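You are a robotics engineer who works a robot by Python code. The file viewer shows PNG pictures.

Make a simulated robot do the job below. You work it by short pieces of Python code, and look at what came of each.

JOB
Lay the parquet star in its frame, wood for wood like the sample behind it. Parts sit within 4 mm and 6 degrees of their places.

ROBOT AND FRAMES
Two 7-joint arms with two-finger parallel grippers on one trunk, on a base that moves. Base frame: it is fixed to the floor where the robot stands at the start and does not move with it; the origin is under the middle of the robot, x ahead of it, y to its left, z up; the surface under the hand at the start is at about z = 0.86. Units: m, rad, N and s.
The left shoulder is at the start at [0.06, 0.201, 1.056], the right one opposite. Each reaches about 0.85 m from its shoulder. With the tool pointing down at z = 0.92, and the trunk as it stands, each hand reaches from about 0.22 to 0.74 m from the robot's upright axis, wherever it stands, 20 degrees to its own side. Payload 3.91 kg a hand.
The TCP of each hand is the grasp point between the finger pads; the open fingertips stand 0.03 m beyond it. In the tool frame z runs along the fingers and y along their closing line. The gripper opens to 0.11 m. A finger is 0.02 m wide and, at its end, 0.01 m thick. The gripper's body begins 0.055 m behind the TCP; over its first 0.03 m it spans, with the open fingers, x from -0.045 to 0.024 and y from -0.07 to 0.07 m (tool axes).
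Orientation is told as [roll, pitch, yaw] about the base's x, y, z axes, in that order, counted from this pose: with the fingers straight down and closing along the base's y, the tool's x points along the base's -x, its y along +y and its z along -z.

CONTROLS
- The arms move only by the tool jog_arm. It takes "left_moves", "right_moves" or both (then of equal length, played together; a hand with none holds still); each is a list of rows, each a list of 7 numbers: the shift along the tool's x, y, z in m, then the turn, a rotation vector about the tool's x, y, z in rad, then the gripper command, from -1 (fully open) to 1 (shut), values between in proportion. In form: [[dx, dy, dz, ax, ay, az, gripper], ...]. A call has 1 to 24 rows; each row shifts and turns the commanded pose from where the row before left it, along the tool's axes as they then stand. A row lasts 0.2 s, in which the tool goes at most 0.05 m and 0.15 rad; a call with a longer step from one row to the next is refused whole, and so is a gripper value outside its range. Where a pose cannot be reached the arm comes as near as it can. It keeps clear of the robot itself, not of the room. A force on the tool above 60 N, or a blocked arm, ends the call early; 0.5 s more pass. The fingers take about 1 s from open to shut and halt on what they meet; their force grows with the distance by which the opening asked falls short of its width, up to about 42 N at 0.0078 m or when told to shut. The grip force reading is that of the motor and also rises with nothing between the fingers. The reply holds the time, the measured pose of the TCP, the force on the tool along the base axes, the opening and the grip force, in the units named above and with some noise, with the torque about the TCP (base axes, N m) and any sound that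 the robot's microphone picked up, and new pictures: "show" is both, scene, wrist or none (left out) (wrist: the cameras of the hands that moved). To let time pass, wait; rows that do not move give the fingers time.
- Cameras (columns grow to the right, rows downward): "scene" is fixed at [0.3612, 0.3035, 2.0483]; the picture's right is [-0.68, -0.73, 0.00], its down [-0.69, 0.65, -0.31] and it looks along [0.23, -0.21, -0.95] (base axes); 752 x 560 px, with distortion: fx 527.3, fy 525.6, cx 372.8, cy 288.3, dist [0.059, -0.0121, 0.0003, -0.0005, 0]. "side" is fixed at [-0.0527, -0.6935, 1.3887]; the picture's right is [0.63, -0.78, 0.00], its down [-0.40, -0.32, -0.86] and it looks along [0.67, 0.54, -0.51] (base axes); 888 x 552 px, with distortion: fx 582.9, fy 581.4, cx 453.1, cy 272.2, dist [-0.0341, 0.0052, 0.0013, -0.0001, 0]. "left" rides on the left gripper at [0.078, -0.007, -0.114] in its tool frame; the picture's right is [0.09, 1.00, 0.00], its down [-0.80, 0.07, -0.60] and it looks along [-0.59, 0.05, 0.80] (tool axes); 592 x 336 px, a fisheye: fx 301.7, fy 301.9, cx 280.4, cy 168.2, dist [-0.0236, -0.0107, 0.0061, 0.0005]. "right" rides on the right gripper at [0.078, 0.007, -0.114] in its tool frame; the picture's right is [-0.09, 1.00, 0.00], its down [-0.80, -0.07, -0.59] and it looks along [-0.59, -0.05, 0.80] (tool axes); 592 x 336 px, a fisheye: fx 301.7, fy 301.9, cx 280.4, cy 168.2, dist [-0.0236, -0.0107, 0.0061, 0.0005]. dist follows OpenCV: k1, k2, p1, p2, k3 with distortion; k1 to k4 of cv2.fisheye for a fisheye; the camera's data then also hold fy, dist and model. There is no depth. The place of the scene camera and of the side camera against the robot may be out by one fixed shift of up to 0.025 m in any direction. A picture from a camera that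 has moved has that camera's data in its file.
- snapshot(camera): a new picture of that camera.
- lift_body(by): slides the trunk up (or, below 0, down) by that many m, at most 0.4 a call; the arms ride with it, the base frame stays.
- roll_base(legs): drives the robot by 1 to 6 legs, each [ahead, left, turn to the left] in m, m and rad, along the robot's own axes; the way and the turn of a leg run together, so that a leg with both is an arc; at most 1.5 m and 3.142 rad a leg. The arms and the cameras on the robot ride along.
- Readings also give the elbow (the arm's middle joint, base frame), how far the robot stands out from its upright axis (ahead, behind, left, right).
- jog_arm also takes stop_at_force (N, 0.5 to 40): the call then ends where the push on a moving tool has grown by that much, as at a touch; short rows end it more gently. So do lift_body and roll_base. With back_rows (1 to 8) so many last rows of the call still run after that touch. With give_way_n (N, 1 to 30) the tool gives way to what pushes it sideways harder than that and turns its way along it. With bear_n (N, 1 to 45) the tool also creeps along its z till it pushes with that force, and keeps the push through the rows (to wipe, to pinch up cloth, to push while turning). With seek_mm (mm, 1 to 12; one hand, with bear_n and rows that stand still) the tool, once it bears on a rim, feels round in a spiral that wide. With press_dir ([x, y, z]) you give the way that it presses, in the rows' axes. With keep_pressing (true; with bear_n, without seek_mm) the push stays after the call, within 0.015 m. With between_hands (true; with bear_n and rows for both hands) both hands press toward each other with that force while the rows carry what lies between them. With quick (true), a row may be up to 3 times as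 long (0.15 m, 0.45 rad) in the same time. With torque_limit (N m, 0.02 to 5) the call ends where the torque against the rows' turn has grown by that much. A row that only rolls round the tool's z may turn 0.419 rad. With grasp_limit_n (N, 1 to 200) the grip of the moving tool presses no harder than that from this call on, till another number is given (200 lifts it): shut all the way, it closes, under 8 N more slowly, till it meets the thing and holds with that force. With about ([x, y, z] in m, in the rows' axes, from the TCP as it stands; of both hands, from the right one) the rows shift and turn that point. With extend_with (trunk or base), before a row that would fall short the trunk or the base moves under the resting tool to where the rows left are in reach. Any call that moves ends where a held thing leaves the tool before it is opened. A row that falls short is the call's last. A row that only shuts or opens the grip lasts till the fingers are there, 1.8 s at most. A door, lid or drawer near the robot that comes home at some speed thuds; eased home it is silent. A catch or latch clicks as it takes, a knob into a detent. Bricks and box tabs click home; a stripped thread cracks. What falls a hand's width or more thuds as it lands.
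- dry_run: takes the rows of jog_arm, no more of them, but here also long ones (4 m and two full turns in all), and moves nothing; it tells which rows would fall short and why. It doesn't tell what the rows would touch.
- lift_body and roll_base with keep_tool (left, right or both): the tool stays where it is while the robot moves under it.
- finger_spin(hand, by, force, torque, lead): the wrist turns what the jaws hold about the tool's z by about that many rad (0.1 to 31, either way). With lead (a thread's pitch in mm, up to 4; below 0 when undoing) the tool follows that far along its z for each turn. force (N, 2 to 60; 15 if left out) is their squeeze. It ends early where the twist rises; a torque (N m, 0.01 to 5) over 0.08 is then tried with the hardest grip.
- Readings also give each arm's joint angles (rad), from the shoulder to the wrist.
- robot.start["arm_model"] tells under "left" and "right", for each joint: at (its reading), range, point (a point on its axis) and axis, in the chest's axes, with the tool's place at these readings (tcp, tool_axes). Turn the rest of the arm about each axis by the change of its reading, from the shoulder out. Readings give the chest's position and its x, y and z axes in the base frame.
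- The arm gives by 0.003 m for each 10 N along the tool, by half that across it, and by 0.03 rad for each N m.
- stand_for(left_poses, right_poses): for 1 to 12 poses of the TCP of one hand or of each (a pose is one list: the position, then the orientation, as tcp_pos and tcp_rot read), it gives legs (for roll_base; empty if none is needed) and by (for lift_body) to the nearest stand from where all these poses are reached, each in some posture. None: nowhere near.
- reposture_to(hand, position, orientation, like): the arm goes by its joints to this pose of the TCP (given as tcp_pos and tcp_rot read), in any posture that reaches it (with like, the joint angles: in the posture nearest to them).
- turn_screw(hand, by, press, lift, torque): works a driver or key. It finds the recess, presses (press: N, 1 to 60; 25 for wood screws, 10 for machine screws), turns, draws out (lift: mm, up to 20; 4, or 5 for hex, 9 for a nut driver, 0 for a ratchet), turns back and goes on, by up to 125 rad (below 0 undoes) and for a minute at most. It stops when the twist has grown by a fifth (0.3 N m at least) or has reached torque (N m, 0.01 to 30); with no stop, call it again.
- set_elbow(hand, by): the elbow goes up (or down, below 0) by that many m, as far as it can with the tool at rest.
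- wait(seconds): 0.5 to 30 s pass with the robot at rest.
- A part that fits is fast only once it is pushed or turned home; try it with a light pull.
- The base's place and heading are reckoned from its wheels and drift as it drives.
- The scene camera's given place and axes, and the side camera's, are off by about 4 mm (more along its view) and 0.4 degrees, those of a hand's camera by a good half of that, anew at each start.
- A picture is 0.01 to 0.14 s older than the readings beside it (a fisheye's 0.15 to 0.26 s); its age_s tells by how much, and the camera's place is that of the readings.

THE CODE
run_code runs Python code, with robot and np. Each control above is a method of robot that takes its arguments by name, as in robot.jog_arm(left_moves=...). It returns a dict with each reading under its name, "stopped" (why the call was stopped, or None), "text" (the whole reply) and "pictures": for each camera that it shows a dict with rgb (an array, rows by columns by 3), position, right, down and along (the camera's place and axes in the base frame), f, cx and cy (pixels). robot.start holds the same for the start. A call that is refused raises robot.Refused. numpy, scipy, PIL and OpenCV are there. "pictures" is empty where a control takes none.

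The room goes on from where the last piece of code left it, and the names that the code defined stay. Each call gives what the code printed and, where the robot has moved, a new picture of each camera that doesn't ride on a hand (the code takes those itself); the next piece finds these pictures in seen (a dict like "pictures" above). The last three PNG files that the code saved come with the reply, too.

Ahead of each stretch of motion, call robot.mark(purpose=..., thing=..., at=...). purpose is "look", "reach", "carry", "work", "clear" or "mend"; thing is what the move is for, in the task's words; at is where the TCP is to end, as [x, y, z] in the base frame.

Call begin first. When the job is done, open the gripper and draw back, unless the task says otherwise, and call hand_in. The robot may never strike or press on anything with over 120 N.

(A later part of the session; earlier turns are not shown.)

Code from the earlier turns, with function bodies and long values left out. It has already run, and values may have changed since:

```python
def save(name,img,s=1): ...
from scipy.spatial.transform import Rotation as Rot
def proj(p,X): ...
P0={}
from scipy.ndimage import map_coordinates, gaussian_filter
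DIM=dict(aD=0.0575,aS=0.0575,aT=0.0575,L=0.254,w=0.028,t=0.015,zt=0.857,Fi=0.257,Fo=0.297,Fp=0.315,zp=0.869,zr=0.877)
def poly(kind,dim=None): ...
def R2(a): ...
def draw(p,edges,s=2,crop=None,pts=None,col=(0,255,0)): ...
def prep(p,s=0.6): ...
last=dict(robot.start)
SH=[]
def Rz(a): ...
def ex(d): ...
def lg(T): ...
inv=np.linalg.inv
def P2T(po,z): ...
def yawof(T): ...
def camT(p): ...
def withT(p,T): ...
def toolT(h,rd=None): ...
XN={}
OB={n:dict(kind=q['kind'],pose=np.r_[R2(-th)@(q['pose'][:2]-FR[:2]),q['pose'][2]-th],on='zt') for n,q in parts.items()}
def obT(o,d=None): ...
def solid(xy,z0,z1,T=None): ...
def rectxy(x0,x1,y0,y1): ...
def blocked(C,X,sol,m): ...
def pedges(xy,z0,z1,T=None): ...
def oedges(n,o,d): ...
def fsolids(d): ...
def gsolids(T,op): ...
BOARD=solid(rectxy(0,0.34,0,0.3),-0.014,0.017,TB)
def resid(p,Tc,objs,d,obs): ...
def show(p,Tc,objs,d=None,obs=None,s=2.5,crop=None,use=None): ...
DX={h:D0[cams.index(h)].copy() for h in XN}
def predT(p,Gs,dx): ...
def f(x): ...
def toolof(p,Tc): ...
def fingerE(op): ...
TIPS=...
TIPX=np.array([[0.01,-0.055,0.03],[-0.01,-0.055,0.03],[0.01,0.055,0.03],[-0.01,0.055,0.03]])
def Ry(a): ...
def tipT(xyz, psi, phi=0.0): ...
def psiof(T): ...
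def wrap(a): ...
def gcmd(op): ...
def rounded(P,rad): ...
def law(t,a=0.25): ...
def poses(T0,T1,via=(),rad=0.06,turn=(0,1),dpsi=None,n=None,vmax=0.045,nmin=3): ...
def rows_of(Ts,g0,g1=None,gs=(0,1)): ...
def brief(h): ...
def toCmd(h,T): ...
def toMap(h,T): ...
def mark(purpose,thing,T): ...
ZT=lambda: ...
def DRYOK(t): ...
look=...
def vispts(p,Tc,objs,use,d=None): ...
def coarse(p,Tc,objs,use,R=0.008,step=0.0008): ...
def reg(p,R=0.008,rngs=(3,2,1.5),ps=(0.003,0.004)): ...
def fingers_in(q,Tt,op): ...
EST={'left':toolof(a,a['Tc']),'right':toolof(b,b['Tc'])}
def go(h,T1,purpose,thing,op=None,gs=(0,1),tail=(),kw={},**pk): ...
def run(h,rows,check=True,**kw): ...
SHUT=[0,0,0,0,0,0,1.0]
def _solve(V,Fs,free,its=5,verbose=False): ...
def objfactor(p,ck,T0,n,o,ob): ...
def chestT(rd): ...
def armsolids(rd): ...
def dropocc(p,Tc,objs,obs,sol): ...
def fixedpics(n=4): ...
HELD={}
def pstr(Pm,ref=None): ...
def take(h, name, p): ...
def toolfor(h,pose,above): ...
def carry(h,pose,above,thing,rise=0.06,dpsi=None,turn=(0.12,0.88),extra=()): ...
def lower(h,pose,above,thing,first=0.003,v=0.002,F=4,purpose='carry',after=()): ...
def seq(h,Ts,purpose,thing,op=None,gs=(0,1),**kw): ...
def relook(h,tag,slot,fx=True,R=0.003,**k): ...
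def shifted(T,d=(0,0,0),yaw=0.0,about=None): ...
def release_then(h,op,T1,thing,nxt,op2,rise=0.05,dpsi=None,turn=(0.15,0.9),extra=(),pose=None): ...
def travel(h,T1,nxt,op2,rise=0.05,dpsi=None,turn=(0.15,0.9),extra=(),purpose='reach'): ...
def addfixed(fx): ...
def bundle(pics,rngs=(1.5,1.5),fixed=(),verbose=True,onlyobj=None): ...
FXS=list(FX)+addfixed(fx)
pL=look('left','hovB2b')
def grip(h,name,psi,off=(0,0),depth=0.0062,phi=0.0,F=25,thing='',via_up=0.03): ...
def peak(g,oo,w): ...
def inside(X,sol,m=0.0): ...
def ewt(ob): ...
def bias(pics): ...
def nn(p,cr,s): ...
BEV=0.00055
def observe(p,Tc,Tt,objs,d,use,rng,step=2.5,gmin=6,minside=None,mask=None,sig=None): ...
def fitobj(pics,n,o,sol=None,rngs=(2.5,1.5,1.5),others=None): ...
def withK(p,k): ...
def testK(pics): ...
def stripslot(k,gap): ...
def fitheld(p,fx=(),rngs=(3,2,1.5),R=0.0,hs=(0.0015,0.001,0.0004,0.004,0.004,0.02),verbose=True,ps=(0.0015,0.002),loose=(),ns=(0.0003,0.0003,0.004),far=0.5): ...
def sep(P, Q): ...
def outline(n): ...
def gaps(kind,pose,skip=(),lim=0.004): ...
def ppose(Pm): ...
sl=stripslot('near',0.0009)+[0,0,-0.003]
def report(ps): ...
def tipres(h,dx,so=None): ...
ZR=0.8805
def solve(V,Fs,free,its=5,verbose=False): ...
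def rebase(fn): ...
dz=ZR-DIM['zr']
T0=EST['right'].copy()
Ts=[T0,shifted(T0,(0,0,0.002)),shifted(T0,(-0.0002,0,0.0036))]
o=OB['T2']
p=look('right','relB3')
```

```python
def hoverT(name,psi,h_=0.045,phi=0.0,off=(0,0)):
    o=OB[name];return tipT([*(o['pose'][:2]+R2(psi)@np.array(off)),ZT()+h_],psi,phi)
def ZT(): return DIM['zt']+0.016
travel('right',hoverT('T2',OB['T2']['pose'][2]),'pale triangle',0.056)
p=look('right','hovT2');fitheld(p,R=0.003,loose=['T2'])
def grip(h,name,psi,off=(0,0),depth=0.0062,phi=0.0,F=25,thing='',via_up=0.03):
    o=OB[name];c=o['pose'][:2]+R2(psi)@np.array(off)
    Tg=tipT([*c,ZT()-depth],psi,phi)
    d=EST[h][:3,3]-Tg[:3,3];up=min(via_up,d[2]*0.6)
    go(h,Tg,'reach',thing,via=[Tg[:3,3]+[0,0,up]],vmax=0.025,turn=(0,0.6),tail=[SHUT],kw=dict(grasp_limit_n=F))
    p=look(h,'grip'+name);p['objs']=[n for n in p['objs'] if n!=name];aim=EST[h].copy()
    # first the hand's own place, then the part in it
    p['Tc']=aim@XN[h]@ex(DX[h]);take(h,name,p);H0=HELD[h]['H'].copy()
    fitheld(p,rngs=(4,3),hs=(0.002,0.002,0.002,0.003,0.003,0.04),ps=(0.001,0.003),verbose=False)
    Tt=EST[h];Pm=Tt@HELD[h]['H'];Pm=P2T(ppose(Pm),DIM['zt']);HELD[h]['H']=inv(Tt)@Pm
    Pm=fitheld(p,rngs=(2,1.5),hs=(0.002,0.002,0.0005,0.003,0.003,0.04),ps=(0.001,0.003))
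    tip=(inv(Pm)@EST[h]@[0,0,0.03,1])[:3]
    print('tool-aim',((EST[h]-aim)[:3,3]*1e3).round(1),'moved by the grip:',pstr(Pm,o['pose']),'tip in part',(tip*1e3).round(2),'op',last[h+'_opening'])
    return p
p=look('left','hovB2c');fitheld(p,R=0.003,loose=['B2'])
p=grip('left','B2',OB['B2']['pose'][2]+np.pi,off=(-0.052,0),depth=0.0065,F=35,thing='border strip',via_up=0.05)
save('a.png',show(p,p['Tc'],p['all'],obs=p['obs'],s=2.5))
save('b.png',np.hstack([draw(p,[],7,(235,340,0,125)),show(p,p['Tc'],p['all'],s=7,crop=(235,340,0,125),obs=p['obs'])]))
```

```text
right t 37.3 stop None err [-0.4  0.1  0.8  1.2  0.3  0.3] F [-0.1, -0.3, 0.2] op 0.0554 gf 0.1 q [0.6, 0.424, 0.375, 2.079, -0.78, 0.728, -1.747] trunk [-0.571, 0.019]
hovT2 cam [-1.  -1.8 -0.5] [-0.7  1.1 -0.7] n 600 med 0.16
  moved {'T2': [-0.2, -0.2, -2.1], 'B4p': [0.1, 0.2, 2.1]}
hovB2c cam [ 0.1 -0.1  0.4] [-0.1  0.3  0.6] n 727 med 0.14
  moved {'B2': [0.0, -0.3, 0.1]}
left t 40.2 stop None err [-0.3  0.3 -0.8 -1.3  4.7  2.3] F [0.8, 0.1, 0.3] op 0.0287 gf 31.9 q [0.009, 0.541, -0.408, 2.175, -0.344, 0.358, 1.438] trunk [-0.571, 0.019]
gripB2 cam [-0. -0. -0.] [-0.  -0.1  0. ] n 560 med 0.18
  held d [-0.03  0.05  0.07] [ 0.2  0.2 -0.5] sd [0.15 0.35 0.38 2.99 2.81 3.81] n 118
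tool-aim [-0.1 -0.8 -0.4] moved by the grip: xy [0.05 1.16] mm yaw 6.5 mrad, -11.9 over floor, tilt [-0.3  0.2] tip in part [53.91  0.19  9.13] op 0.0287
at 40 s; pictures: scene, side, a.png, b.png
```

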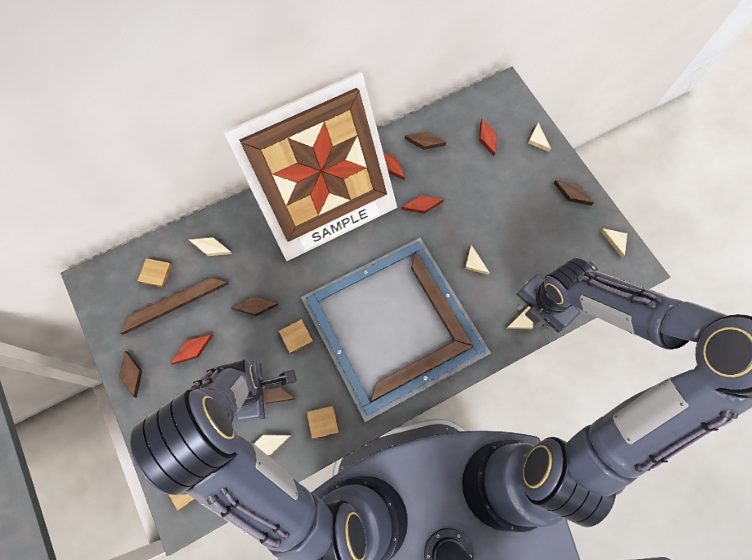

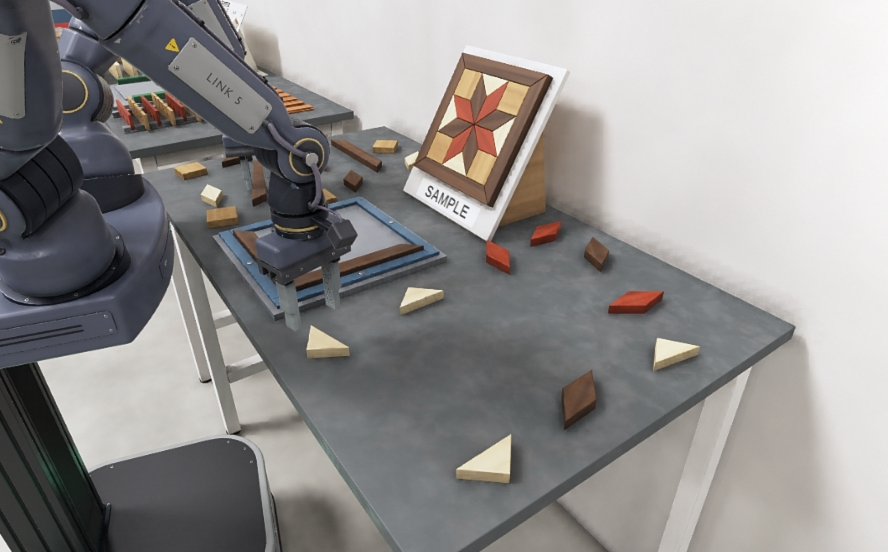

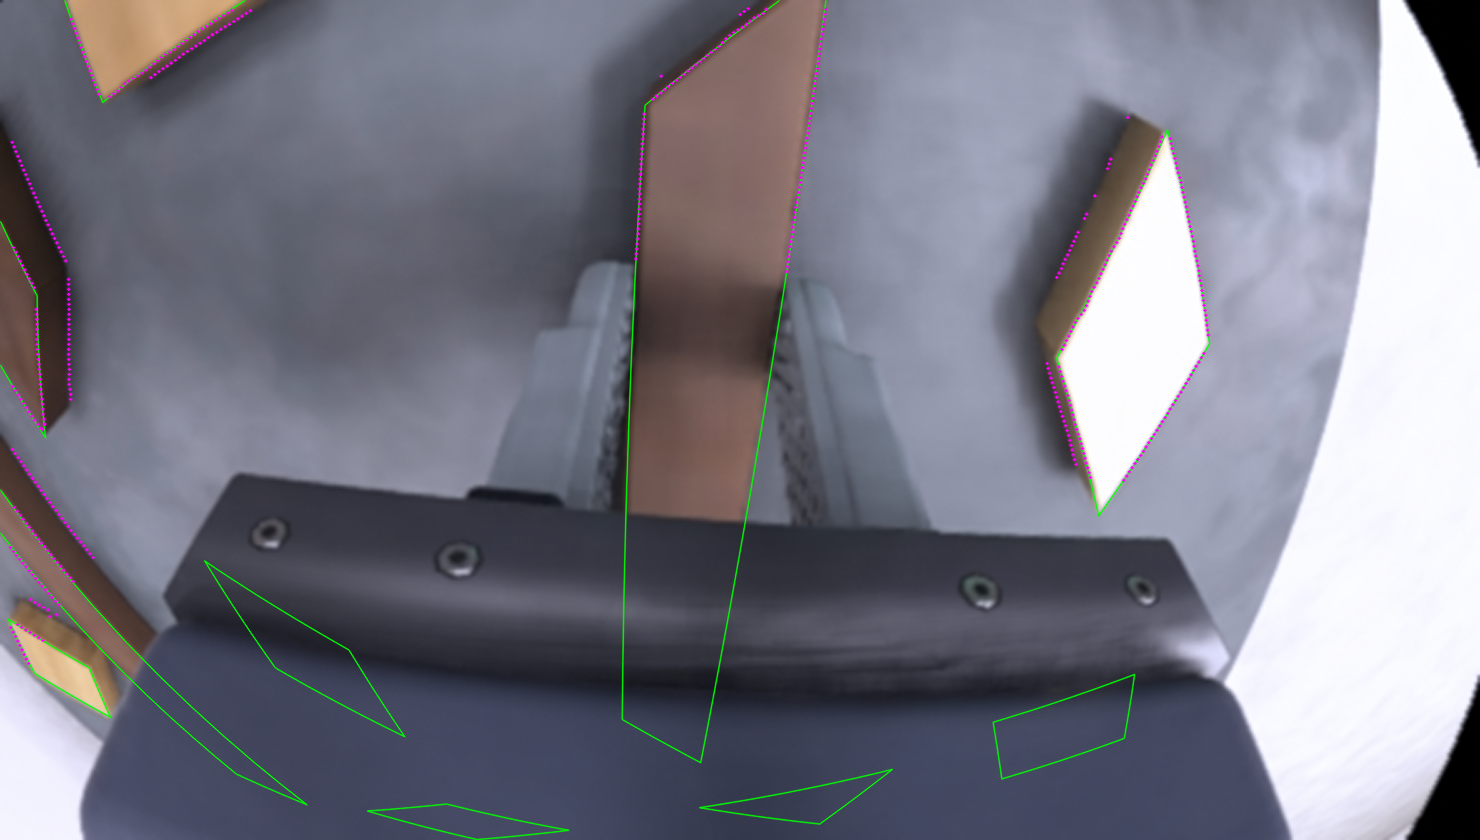

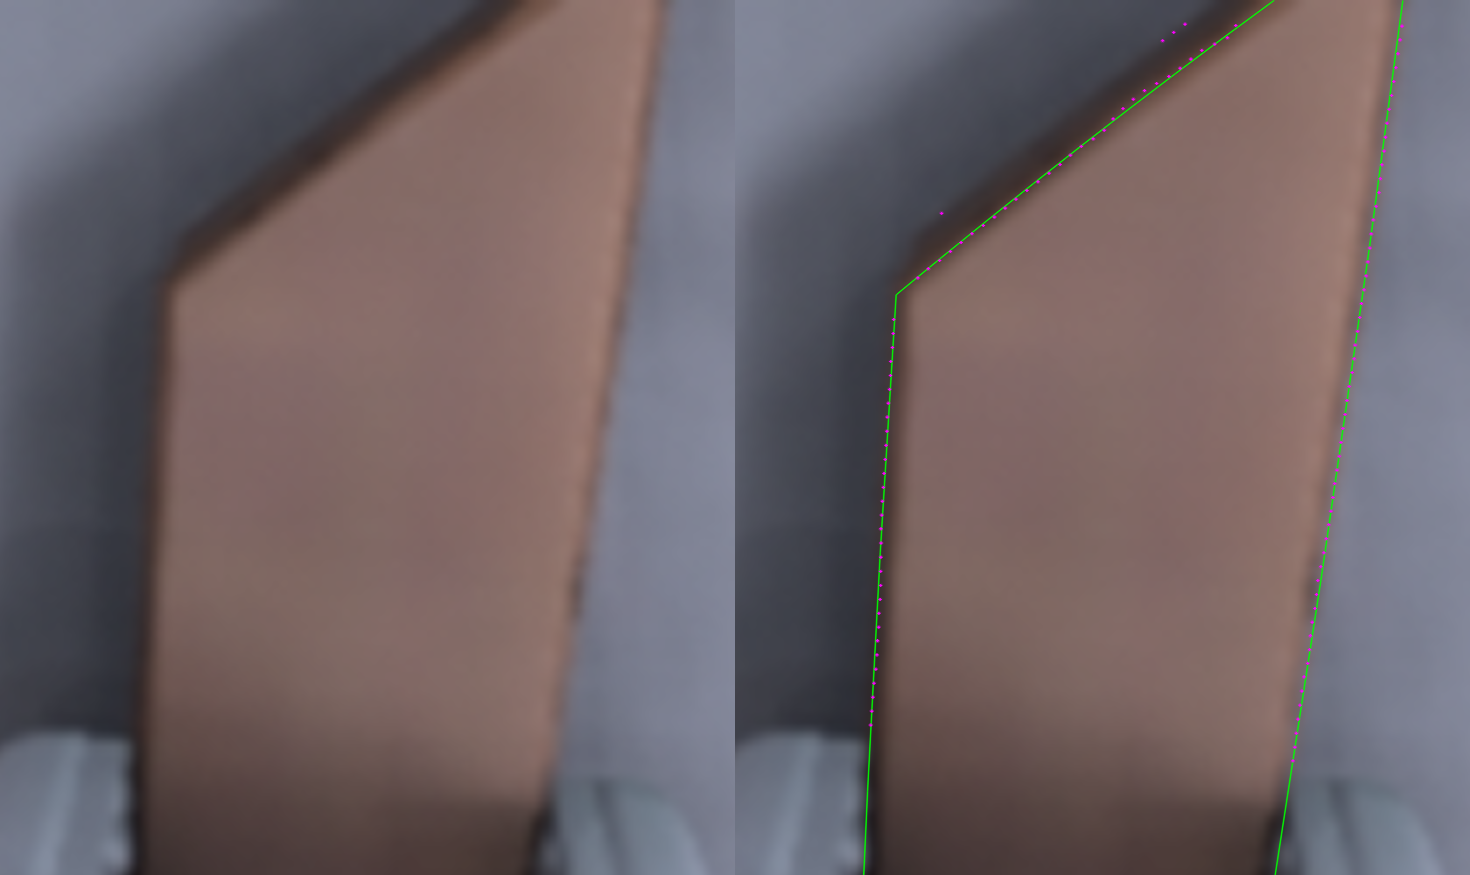

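```python
SRC='''
def observe(p,Tc,Tt,objs,d,use,rng,step=2.5,gmin=6,minside=None,mask=None,sig=None):
    q=withT(p,Tc);C=Tc[:3,3]
    if 'im' not in p: p['im']=prep(p,0.5)
    img=p['im'];Hh,W=img.shape[:2]
    sol={n:solid(poly(o['kind'],d),0,d['t'],obT(o,d)) for n,o in objs.items()};cen={n:obT(o,d)[:3,3] for n,o in objs.items()}
    fs=fsolids(d);gs=gsolids(Tt,p['rd'][p['hand']+'_opening']) if Tt is not None else []
    out={};o_=np.arange(-rng-3,rng+3.01,0.25);oo=o_[2:-2]
    for n in use:
        A,B=oedges(n,objs.get(n),d);k=len(A)//2 if n!='F' else 4;L=[]
        nb=[n2 for n2 in sol if n2!=n and (n=='F' or np.linalg.norm(cen[n2]-cen[n])<0.3)]
        for i in range(len(A)):
            top=(i//k)%2==0;a,b=A[i],B[i];hv=(a-A[i+k]) if top else (A[i-k]-a);up=hv/np.linalg.norm(hv)
            no=np.cross(b-a,up);no/=np.linalg.norm(no);face=no@(C-a)>0
            if not top and not face: continue
            if (Tc[:3,2]@(a-C))<0.01 and (Tc[:3,2]@(b-C))<0.01: continue
            ss=np.linspace(0,1,25);w=proj(q,a+(b-a)*ss[:,None]);cl=np.r_[0,np.cumsum(np.linalg.norm(np.diff(w,axis=0),axis=1))]
            if cl[-1]<9: continue
            s=np.interp(np.arange(3.5,cl[-1]-3.4,step),cl,ss);X=a+(b-a)*s[:,None];uv=proj(q,X)
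            ok=(uv[:,0]>4)&(uv[:,0]<W-5)&(uv[:,1]>3)&(uv[:,1]<Hh-5)&((X-C)@Tc[:3,2]>0.02)
            if Tt is not None: ok&=np.hypot(uv[:,0]-p['cx'],uv[:,1]-p['cy'])<300
            if not ok.any(): continue
            s,X,uv=s[ok],X[ok],uv[ok];ok=np.ones(len(s),bool)
            Xs=X+(C-X)/np.linalg.norm(C-X,axis=1)[:,None]*0.002
            for n2 in nb: ok&=~blocked(C,Xs,sol[n2],-0.0002 if abs(cen[n2][2]+d['t']-X[0,2])<0.001 else 0.0018)
            for s2 in fs: ok&=~blocked(C,Xs,s2,-0.0003)
            for s2 in gs: ok&=~blocked(C,X,s2,0.003)
            ok&=~blocked(C,X,BOARD,0.004)
            if mask is not None: u=uv.round().astype(int);ok&=mask[u[:,1],u[:,0]]>0
            if not ok.any(): continue
            s,X,uv=s[ok],X[ok],uv[ok]
            t=proj(q,X+(b-a)*1e-3)-uv;t/=np.linalg.norm(t,axis=1)[:,None];nr=np.c_[t[:,1],-t[:,0]]
            off=lambda v:((proj(q,X+v)-uv)*nr).sum(1)
            nr*=np.sign(off(no*1e-3))[:,None]
            prof=0
            for kk in (-1,0,1):
                Gd=uv[:,None]+nr[:,None]*o_[None,:,None]+t[:,None]*kk
                prof=prof+np.stack([map_coordinates(img[...,c],[Gd[...,1],Gd[...,0]],order=3,prefilter=False,mode='nearest') for c in range(3)],-1)/3
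            dp=prof[:,4:]-prof[:,:-4];mag=np.linalg.norm(dp,axis=-1)
            win=lambda c:np.exp(-0.5*((oo[None]-c[:,None])/(0.8*rng))**2)*(np.abs(oo[None]-c[:,None])<=rng+0.5)
            near=np.zeros(len(s),bool)
            for n2 in nb: near|=inside(X+no*0.004-up*0.002,sol[n2])|inside(X+no*0.002-up*0.002,sol[n2])
            if top:
                ci=prof[:,:5].mean(1);ci/=np.linalg.norm(ci,axis=1)[:,None]+1e-9;gsn=(dp*ci[:,None]).sum(-1)
                e_in=off(-no*BEV);e_ch=np.maximum(e_in,off(-up*BEV));e_out=np.maximum(e_ch,off(-hv+up*BEV) if face else -9);e_mid=(e_in+e_ch)/2
                thv=np.degrees(np.arctan2(no@(C-a),up@(C-a)));lam=0.1+0.35*np.clip((thv-10)/25,0,1)
                e_l=(1-lam)*off(-no*BEV2)+lam*np.maximum(off(-no*BEV2),off(-up*BEV2))
                Yl=dp@np.array([0.299,0.587,0.114]);cg=np.hypot(dp[...,0]-Yl,dp[...,2]-Yl)
                o1,g1=peak(-gsn,oo,win(e_l));o2,g2=peak(cg,oo,win(e_ch));o3,g3=peak(mag,oo,win(e_mid))
                side=e_out-e_ch;wide=(side>1.5)|near;thin=~wide&(e_out-e_in<0.45);strong=~wide&~thin&(g1>45)
                dev=np.where(wide,o1-e_l,np.where(strong,o1-e_mid,np.where(thin,o3-e_mid,o2-(e_ch+0.5*side))))
                good=np.where(wide|strong,g1>gmin,np.where(thin,g3>gmin,g2>4))
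                ty=np.where(near,5,np.where(wide,0,np.where(thin,3,np.where(strong,4,1))))
            else:
                e=off(up*BEV);zone=e-off(hv-no*BEV);o3,g3=peak(mag,oo,win(e));dev=o3-e;good=(g3>2.2*gmin)&(zone>3.5)&~near;ty=np.full(len(s),2)
            for j in np.where(good)[0]: L.append((i,s[j],*(uv[j]+nr[j]*dev[j]),*nr[j],ty[j]))
        if L: out[n]=np.array(L)
    return out
'''
BEV2=0.0008;exec(SRC)
Pm=fitheld(p,rngs=(2,1.5),hs=(0.002,0.002,0.0005,0.003,0.003,0.04),ps=(0.001,0.003));print(pstr(Pm,OB['B2']['pose']))
def carry(h,pose,above,thing,rise=0.06,dpsi=None,turn=(0.12,0.8),extra=(),drop=0.035):
    T1=toolfor(h,pose,above);a_=EST[h][:3,3];b_=T1[:3,3];z=max(a_[2]+rise,b_[2]+drop)
    return go(h,T1,'carry',thing,via=[[a_[0],a_[1],z],*extra,[b_[0],b_[1],z]],rad=[0.04]*(1+len(extra))+[0.022],turn=turn,dpsi=dpsi,vmax=0.036)
sl=stripslot('left',0.0007)
carry('left',sl,0.022,'border strip')
p=relook('left','overB2',sl,hs=(0.0004,0.0005,0.0005,0.004,0.015,0.01),R=0.004);print(gaps('B',ppose(EST['left']@HELD['left']['H'])))
save('a.png',np.vstack([show(p,p['Tc'],p['all'],obs=p['obs'],s=2.5)[:600],draw(p,[],2.5)[:600]]))
q=p['fx'][0];save('b.png',np.hstack([show(q,q['Tc'],p['all'],obs=q['obs'],s=5,crop=(290,450,270,430),use=['F','held','B4p','B3p']),draw(q,[],5,(290,450,270,430))]))
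```

```text
gripB2 cam [-0.2 -0.2  0.1] [-0.7 -0.4  0.3] n 560 med 0.31
  held d [ 0.64 -0.05  0.06] [0.2 0.1 0.4] sd [0.15 0.34 0.38 2.98 2.8  3.77] n 117
xy [-0.35  0.28] mm yaw 6.4 mrad, -12.0 over floor, tilt [-0.8  1.1]
left t 44.0 stop None err [ 1.4  0.7 -0.2  2.2  2.5  2.9] F [0.0, -0.4, -0.4] op 0.0287 gf 32.5 q [-0.426, 0.674, -0.052, 2.122, -0.572, 0.555, 1.152] trunk [-0.571, 0.019]
overB2 cam [-0.9 -2.3  0.1] [ 1.   1.5 -1.1] n 812 med 0.14
  moved {'B4p': [-0.0, 0.2, -1.4], 'B3p': [0.2, -0.0, -0.4]}
  held d [ 0.34 -0.03  0.  ] [-0.4 -3.6  0.3] sd [0.15 0.2  0.34 3.93 3.91 2.12] n 116
xy [ 0.64 -0.25] mm yaw -2.3 mrad, 22.9 over floor, tilt [-2.7 -0.4]
{'B3p': -0.82, 'far': 0.15, 'near': 1.5, 'left': 0.66}
at 44 s; pictures: scene, side, a.png, b.png
```

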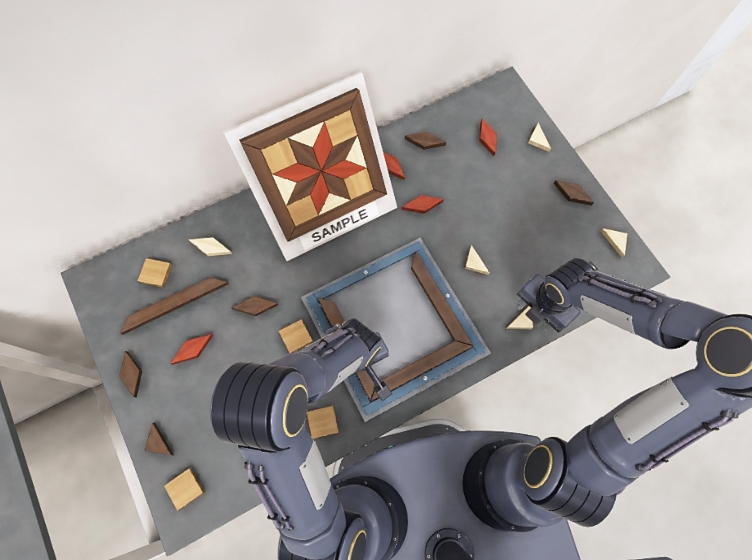

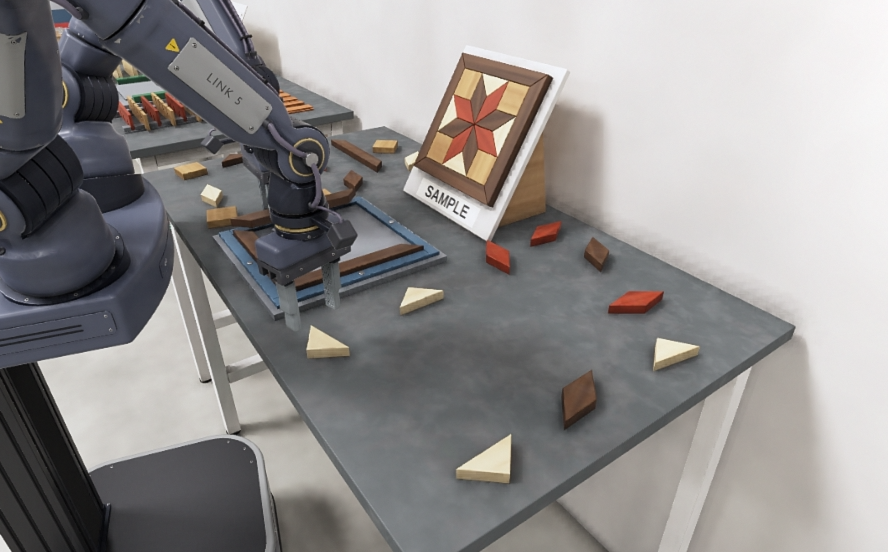

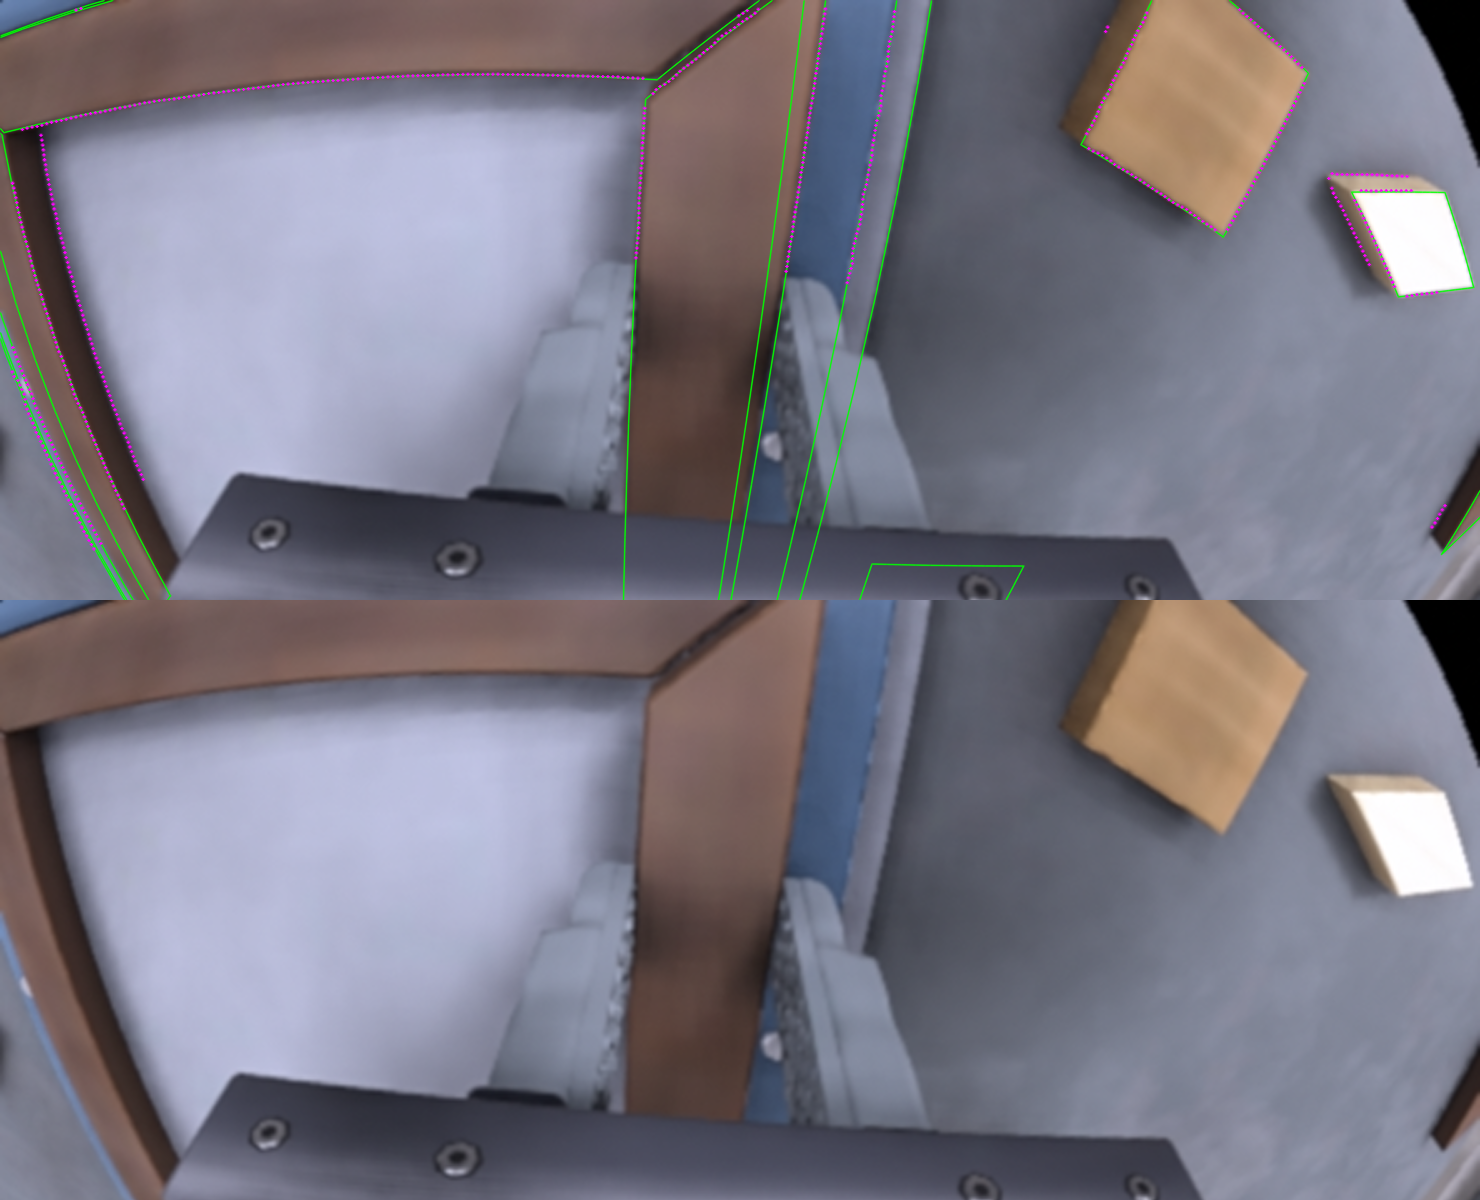

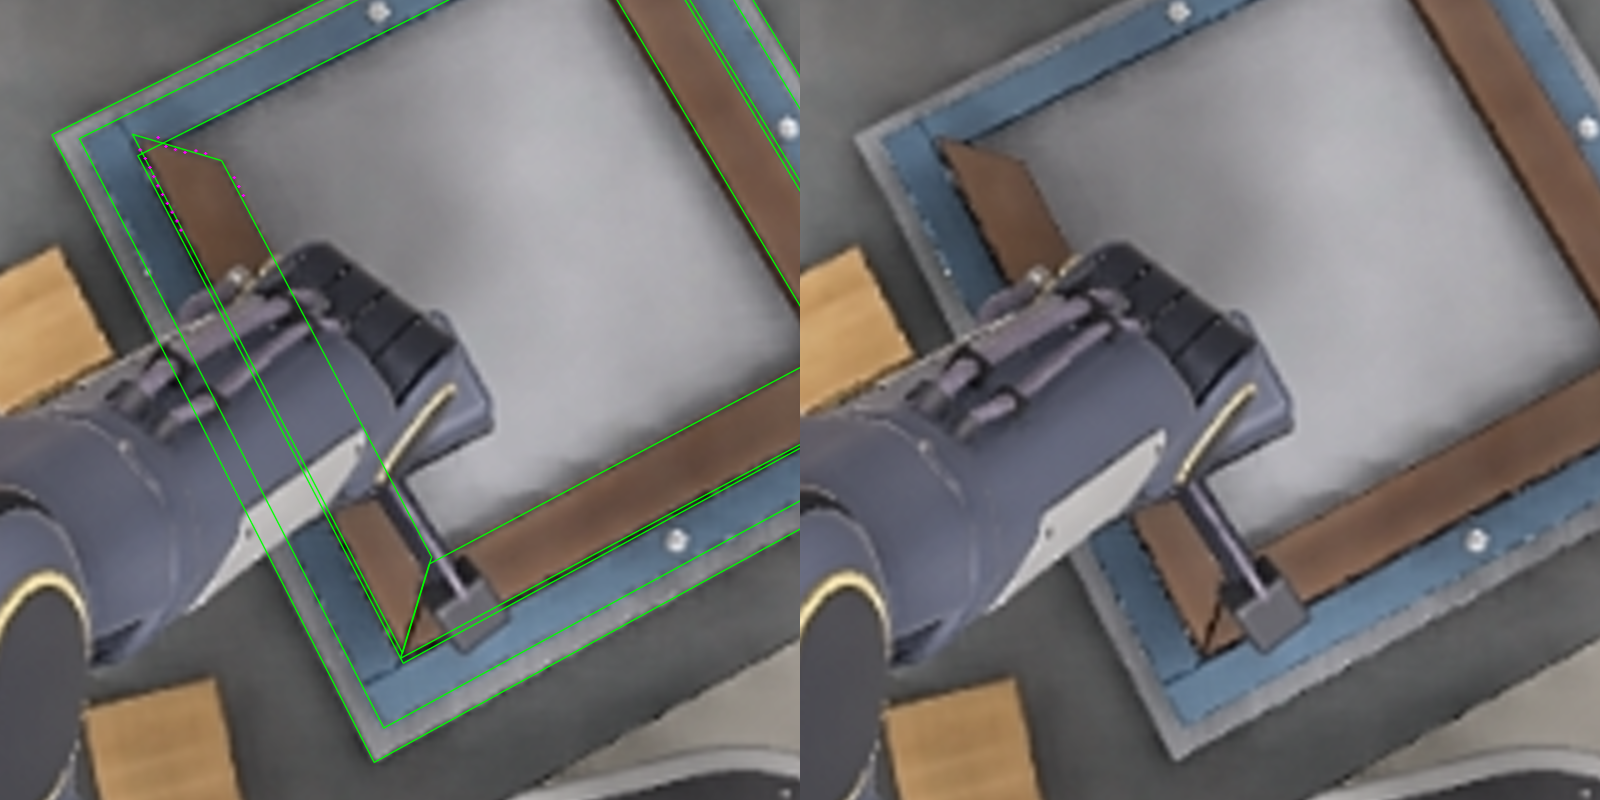

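```python
def steps(h,ds,purpose,thing,about=None,**kw):
    T0=EST[h].copy();Ts=[T0]+[shifted(T0,np.array(d_[:3])*1e-3,(d_[3] if len(d_)>3 else 0)*1e-3,about) for d_ in ds]
    r=seq(h,Ts,purpose,thing,**kw);steps.aim=EST[h].copy();return r
def chk(h,tag,sl,**k):
    p=relook(h,tag,sl,**k);a_=steps.aim
    print('  gaps',gaps(HELD[h]['kind'],ppose(EST[h]@HELD[h]['H'])),'tool-aim',((EST[h]-a_)[:3,3]*1e3).round(2),(Rot.from_matrix(EST[h][:3,:3]@a_[:3,:3].T).as_rotvec()*1e3).round(1),'tq',last[h+'_wrist_torque']);return p
steps('left',[(1.2,0.1,-1.5),(2,0.2,-4),(2,0.2,-7),(2,0.2,-9.5),(0.7,0.2,-10),(-0.4,0.2,-10.5),(-0.65,0.2,-11.5),(-0.65,0.2,-12.5)],'carry','border strip',stop_at_force=5)
p=chk('left','lowB2',sl,hs=(0.0002,0.0003,0.0004,0.004,0.015,0.006),R=0.002,ns=(0.0008,0.0008,0.008))
for n in ['B4p','B3p']: print(n,OB[n]['pose']*1e3,gaps('B',OB[n]['pose'],[n]))
save('a.png',np.vstack([draw(p,[],6,(110,380,0,115)),show(p,p['Tc'],p['all'],s=6,crop=(110,380,0,115),obs=p['obs'])]))
```

```text
left t 45.9 stop None err [ 1.2 -0.3 -1.7  0.2  2.5  2.9] F [-0.8, 0.3, -1.5] op 0.0287 gf 32.3 q [-0.435, 0.709, -0.07, 2.124, -0.588, 0.517, 1.171] trunk [-0.571, 0.019]
lowB2 cam [ 1.1 -0.2 -0.2] [1.4 0.8 1. ] n 807 med 0.16
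  moved {'B4p': [-0.0, 0.7, 1.7], 'B3p': [-0.5, 0.0, 3.7]}
  held d [ 0.21 -0.08  0.03] [-0.6 -1.7  0.8] sd [0.13 0.17 0.33 3.91 4.03 1.9 ] n 114
xy [-0.54 -0.33] mm yaw -3.1 mrad, 11.9 over floor, tilt [-4.2 -2. ]
  gaps {'B3p': -0.99, 'far': 1.32, 'near': 0.33, 'left': 0.63} tool-aim [-0.32 -0.24  1.46] [1.  0.2 0.1] tq [0.01, -0.01, -0.04]
B4p [   0.62968245 -113.85589664    4.71619562] {'B3p': 1.21, 'far': 0.13, 'near': 1.53, 'right': 0.51}
B3p [ -114.18114811     0.82380388 -1572.21405989] {'B4p': 1.21, 'near': 0.61, 'left': -0.02, 'right': 1.67}
at 46 s; pictures: scene, side, a.png
```

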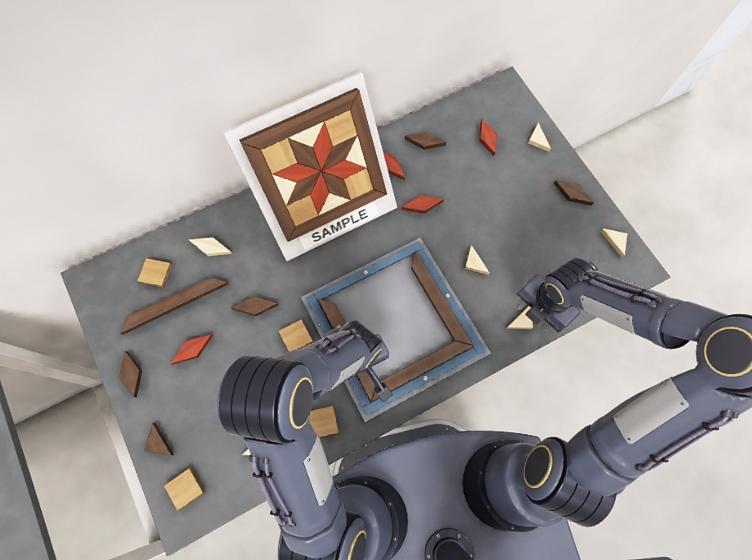

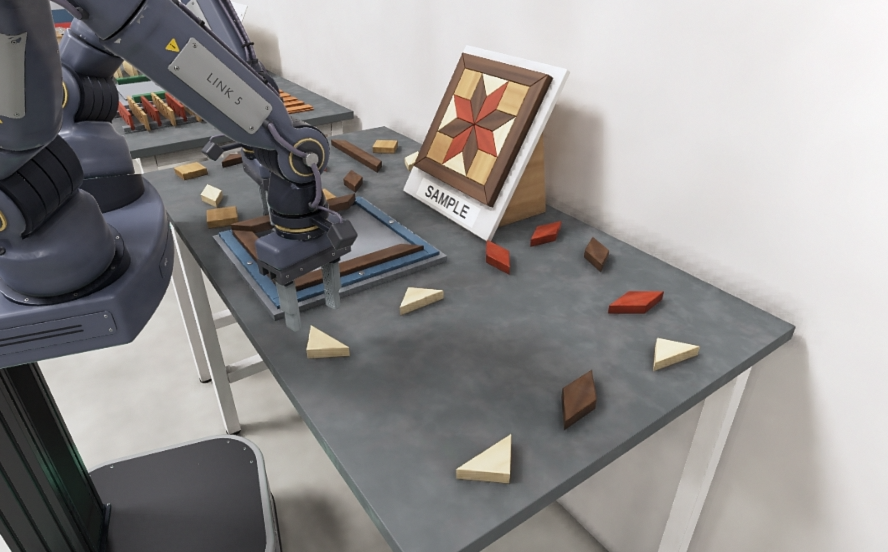

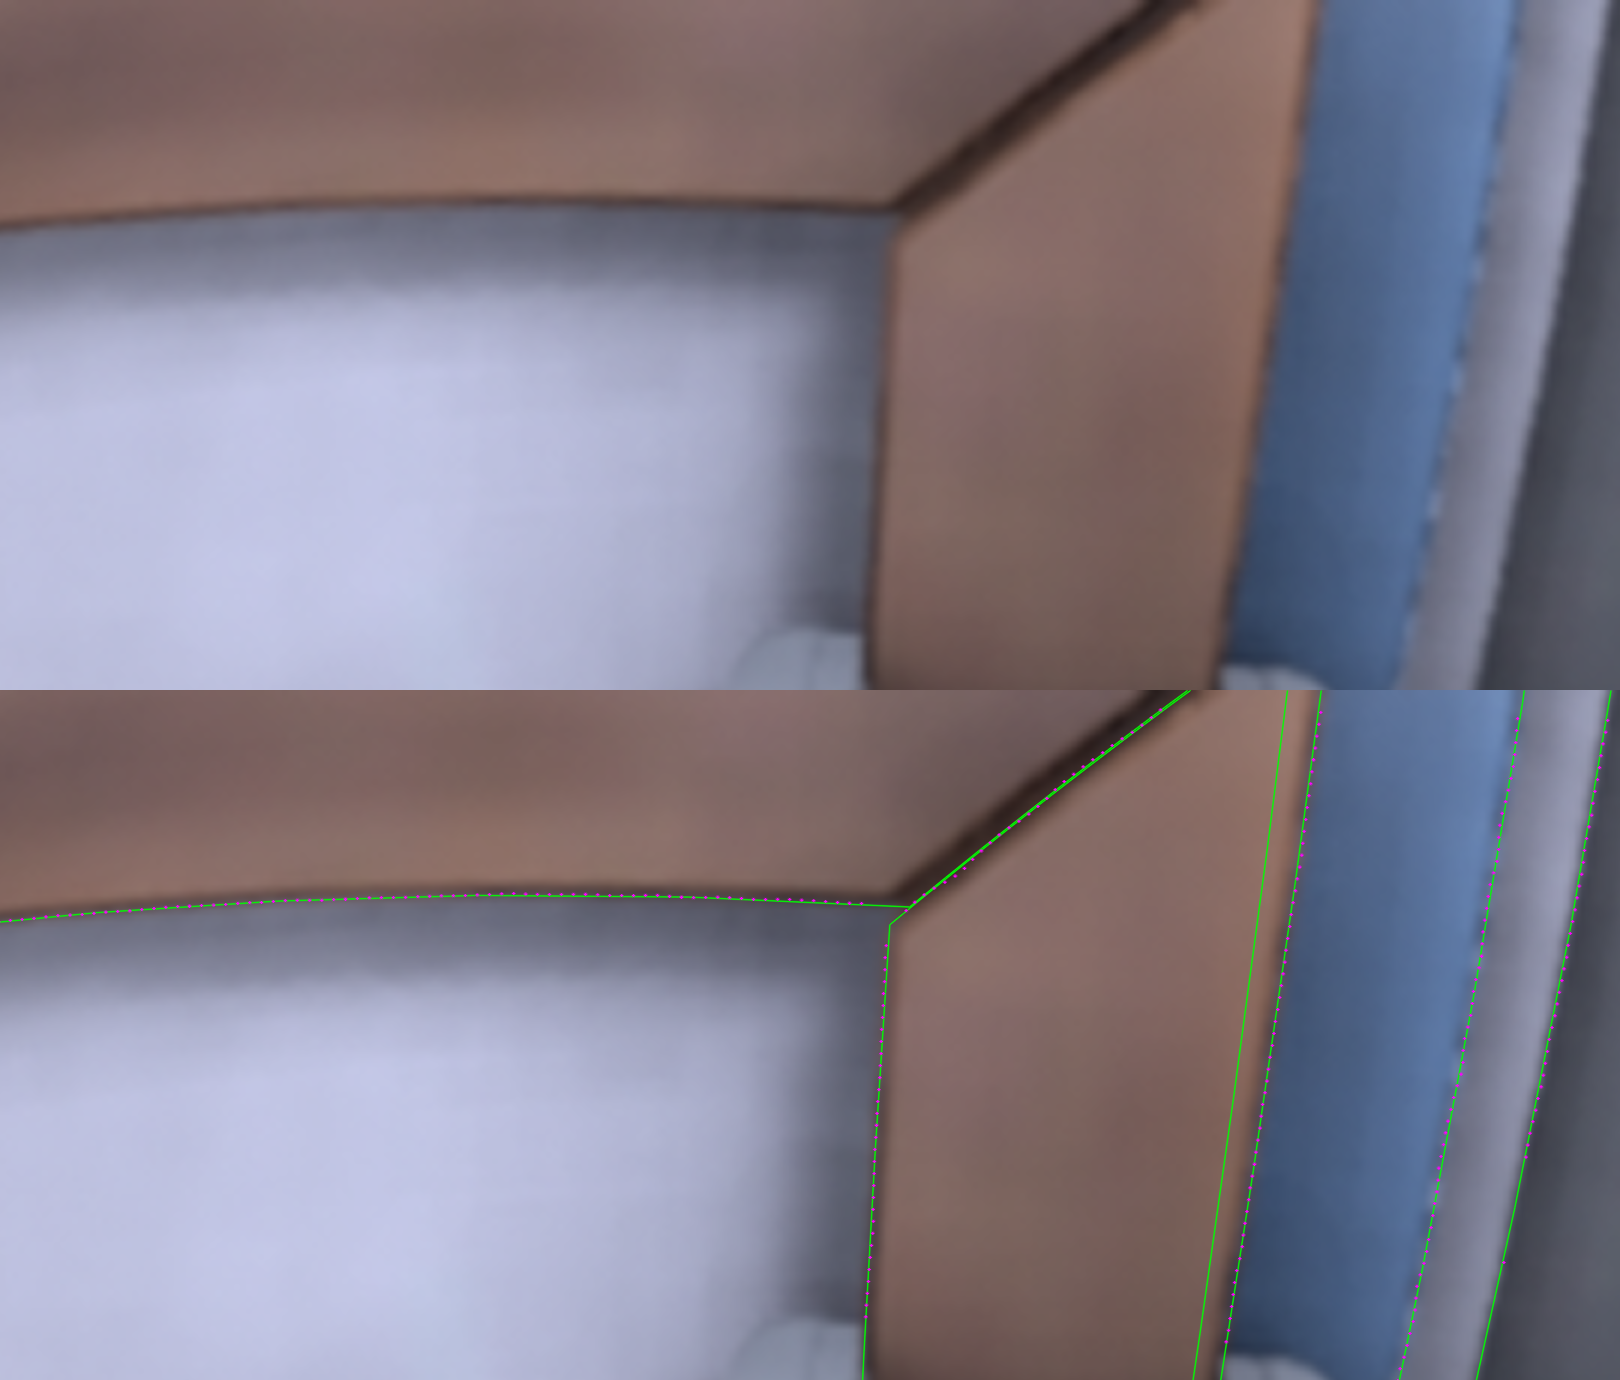

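```python
OB['B3p']['pose'][1]=-0.0004
steps('left',[(0.4,0,-1),(0.6,0,-2.5),(0.6,0,-4.5),(0.6,0,-6.5),(0.6,0,-8.5),(0.6,0.4,-10),(0.6,0.9,-10.6,2)],'carry','border strip',stop_at_force=4)
p=chk('left','downB2',sl,hs=(0.0002,0.0003,0.0004,0.004,0.02,0.006),R=0.002,ns=(0.0008,0.0008,0.008))
q=p['fx'][1];save('b.png',np.vstack([show(q,q['Tc'],p['all'],obs=q['obs'],s=7,crop=(205,400,175,250),use=['F','held','B4p','B3p']),draw(q,[],7,(205,400,175,250))]))
```

```text
left t 48.0 stop None err [ 1.1 -0.3 -1.5  2.2  4.5  3.9] F [-0.8, -0.3, -1.3] op 0.0287 gf 32.1 q [-0.433, 0.74, -0.087, 2.124, -0.6, 0.48, 1.178] trunk [-0.571, 0.019]
downB2 cam [ 0.8 -0.3 -1.2] [ 0.2  0.2 -1.2] n 764 med 0.14
  moved {'B4p': [0.0, -0.7, 0.7], 'B3p': [0.3, -0.5, 3.5]}
  held d [-0.11 -0.08  0.09] [-0.1 11.   0.6] sd [0.13 0.18 0.37 3.92 4.58 1.92] n 113
xy [0.51 0.42] mm yaw -0.4 mrad, 0.0 over floor, tilt [7.6 0.6]
  gaps {'B3p': 1.34, 'far': 0.31, 'near': 1.34, 'left': 0.23} tool-aim [ 0.37 -0.14 -1.09] [-2.7  0.8  1.3] tq [-0.01, 0.07, 0.08]
at 48 s; pictures: scene, side, b.png
```

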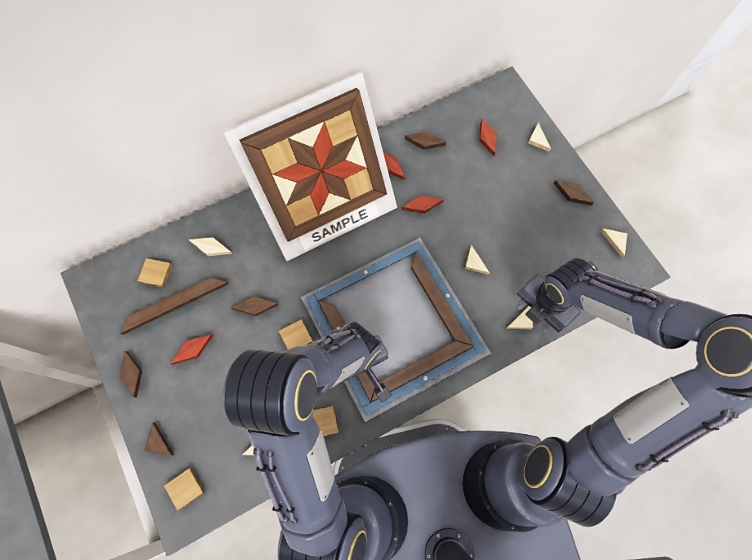

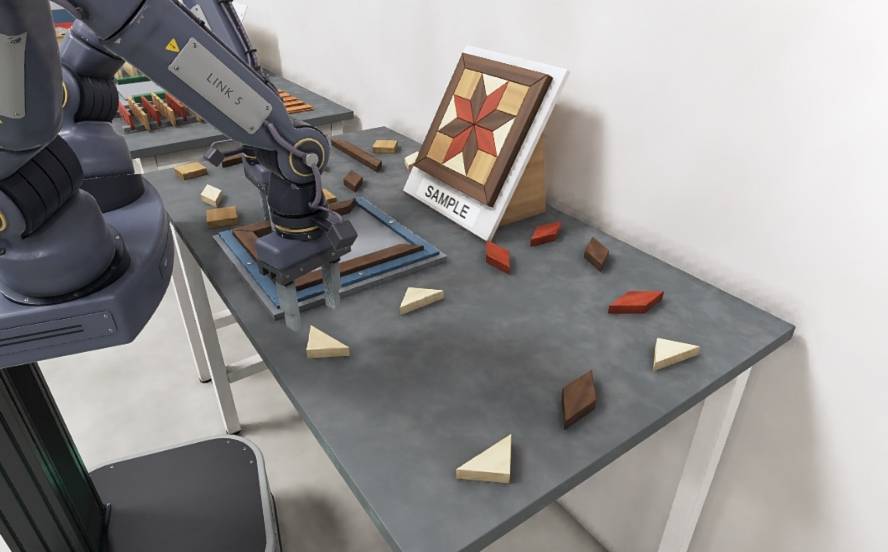

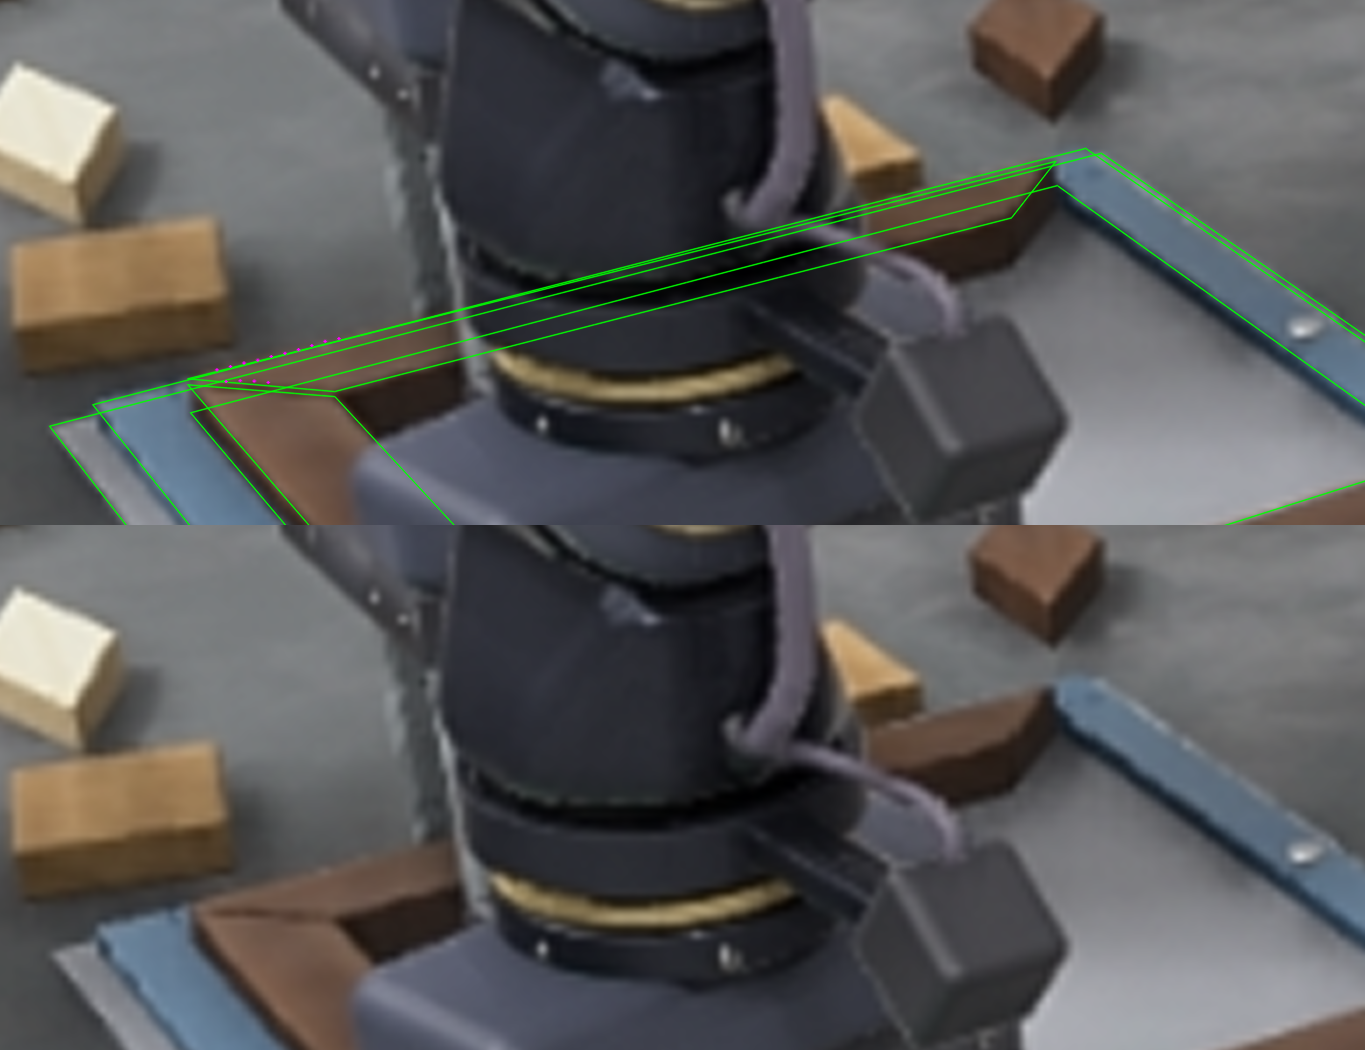

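```python
def let_go(h,op,thing):
    n=HELD[h]['name']+'p';release_then(h,op,None,thing,None,None)
    p=look(h,'rel'+n);p['Tc']=EST[h]@XN[h]@ex(DX[h]);fitheld(p,R=0.002,loose=[n],ns=(0.0006,0.0006,0.008),ps=(0.001,0.004))
    print(n,'at',(OB[n]['pose']*1e3).round(2),gaps(OB[n]['kind'],OB[n]['pose'],[n]));return p
p1=let_go('left',0.037,'border strip')
psi=OB['B1']['pose'][2]+np.pi
travel('left',hoverT('B1',psi,0.05,off=(-0.052,0)),'border strip',0.044)
p=look('left','hovB1');fitheld(p,R=0.004,loose=['B1'])
save('a.png',np.vstack([show(p1,p1['Tc'],p1['all'],obs=p1['obs'],s=2.5)[:600],show(p,p['Tc'],p['all'],obs=p['obs'],s=2.5)[:600]]))
```

```text
>> left_mean force [-0.16, -0.32, 0.02]
>> right_mean force [0.15, -0.16, 0.01]
left t 49.0 stop None err [ 0.9  0.3 -1.   1.2  5.5  4.9] F [-0.4, 0.4, 0.6] op 0.0366 gf 0.2 q [-0.431, 0.742, -0.087, 2.124, -0.6, 0.48, 1.178] trunk [-0.571, 0.019]
relB2p cam [ 0.4  0.6 -0.4] [0.5 0.4 0.8] n 757 med 0.13
  moved {'B4p': [0.0, -0.4, -1.1], 'B2p': [0.6, 0.2, 1.2]}
B2p at [   1.14  114.88 3142.41] {'B3p': 1.84, 'far': -0.3, 'near': 1.95, 'left': -0.01}
left t 54.5 stop None err [ 0.7  1.1 -0.9 -5.3 -1.1  3. ] F [-0.3, 0.0, -0.4] op 0.0438 gf 0.1 q [0.195, 1.0, -0.314, 0.845, -0.073, 1.196, 1.496] trunk [-0.571, 0.019]
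hovB1 cam [-0.2  1.1 -0.6] [ 1.   2.  -0.8] n 477 med 0.14
at 55 s; pictures: scene, side, a.png
```

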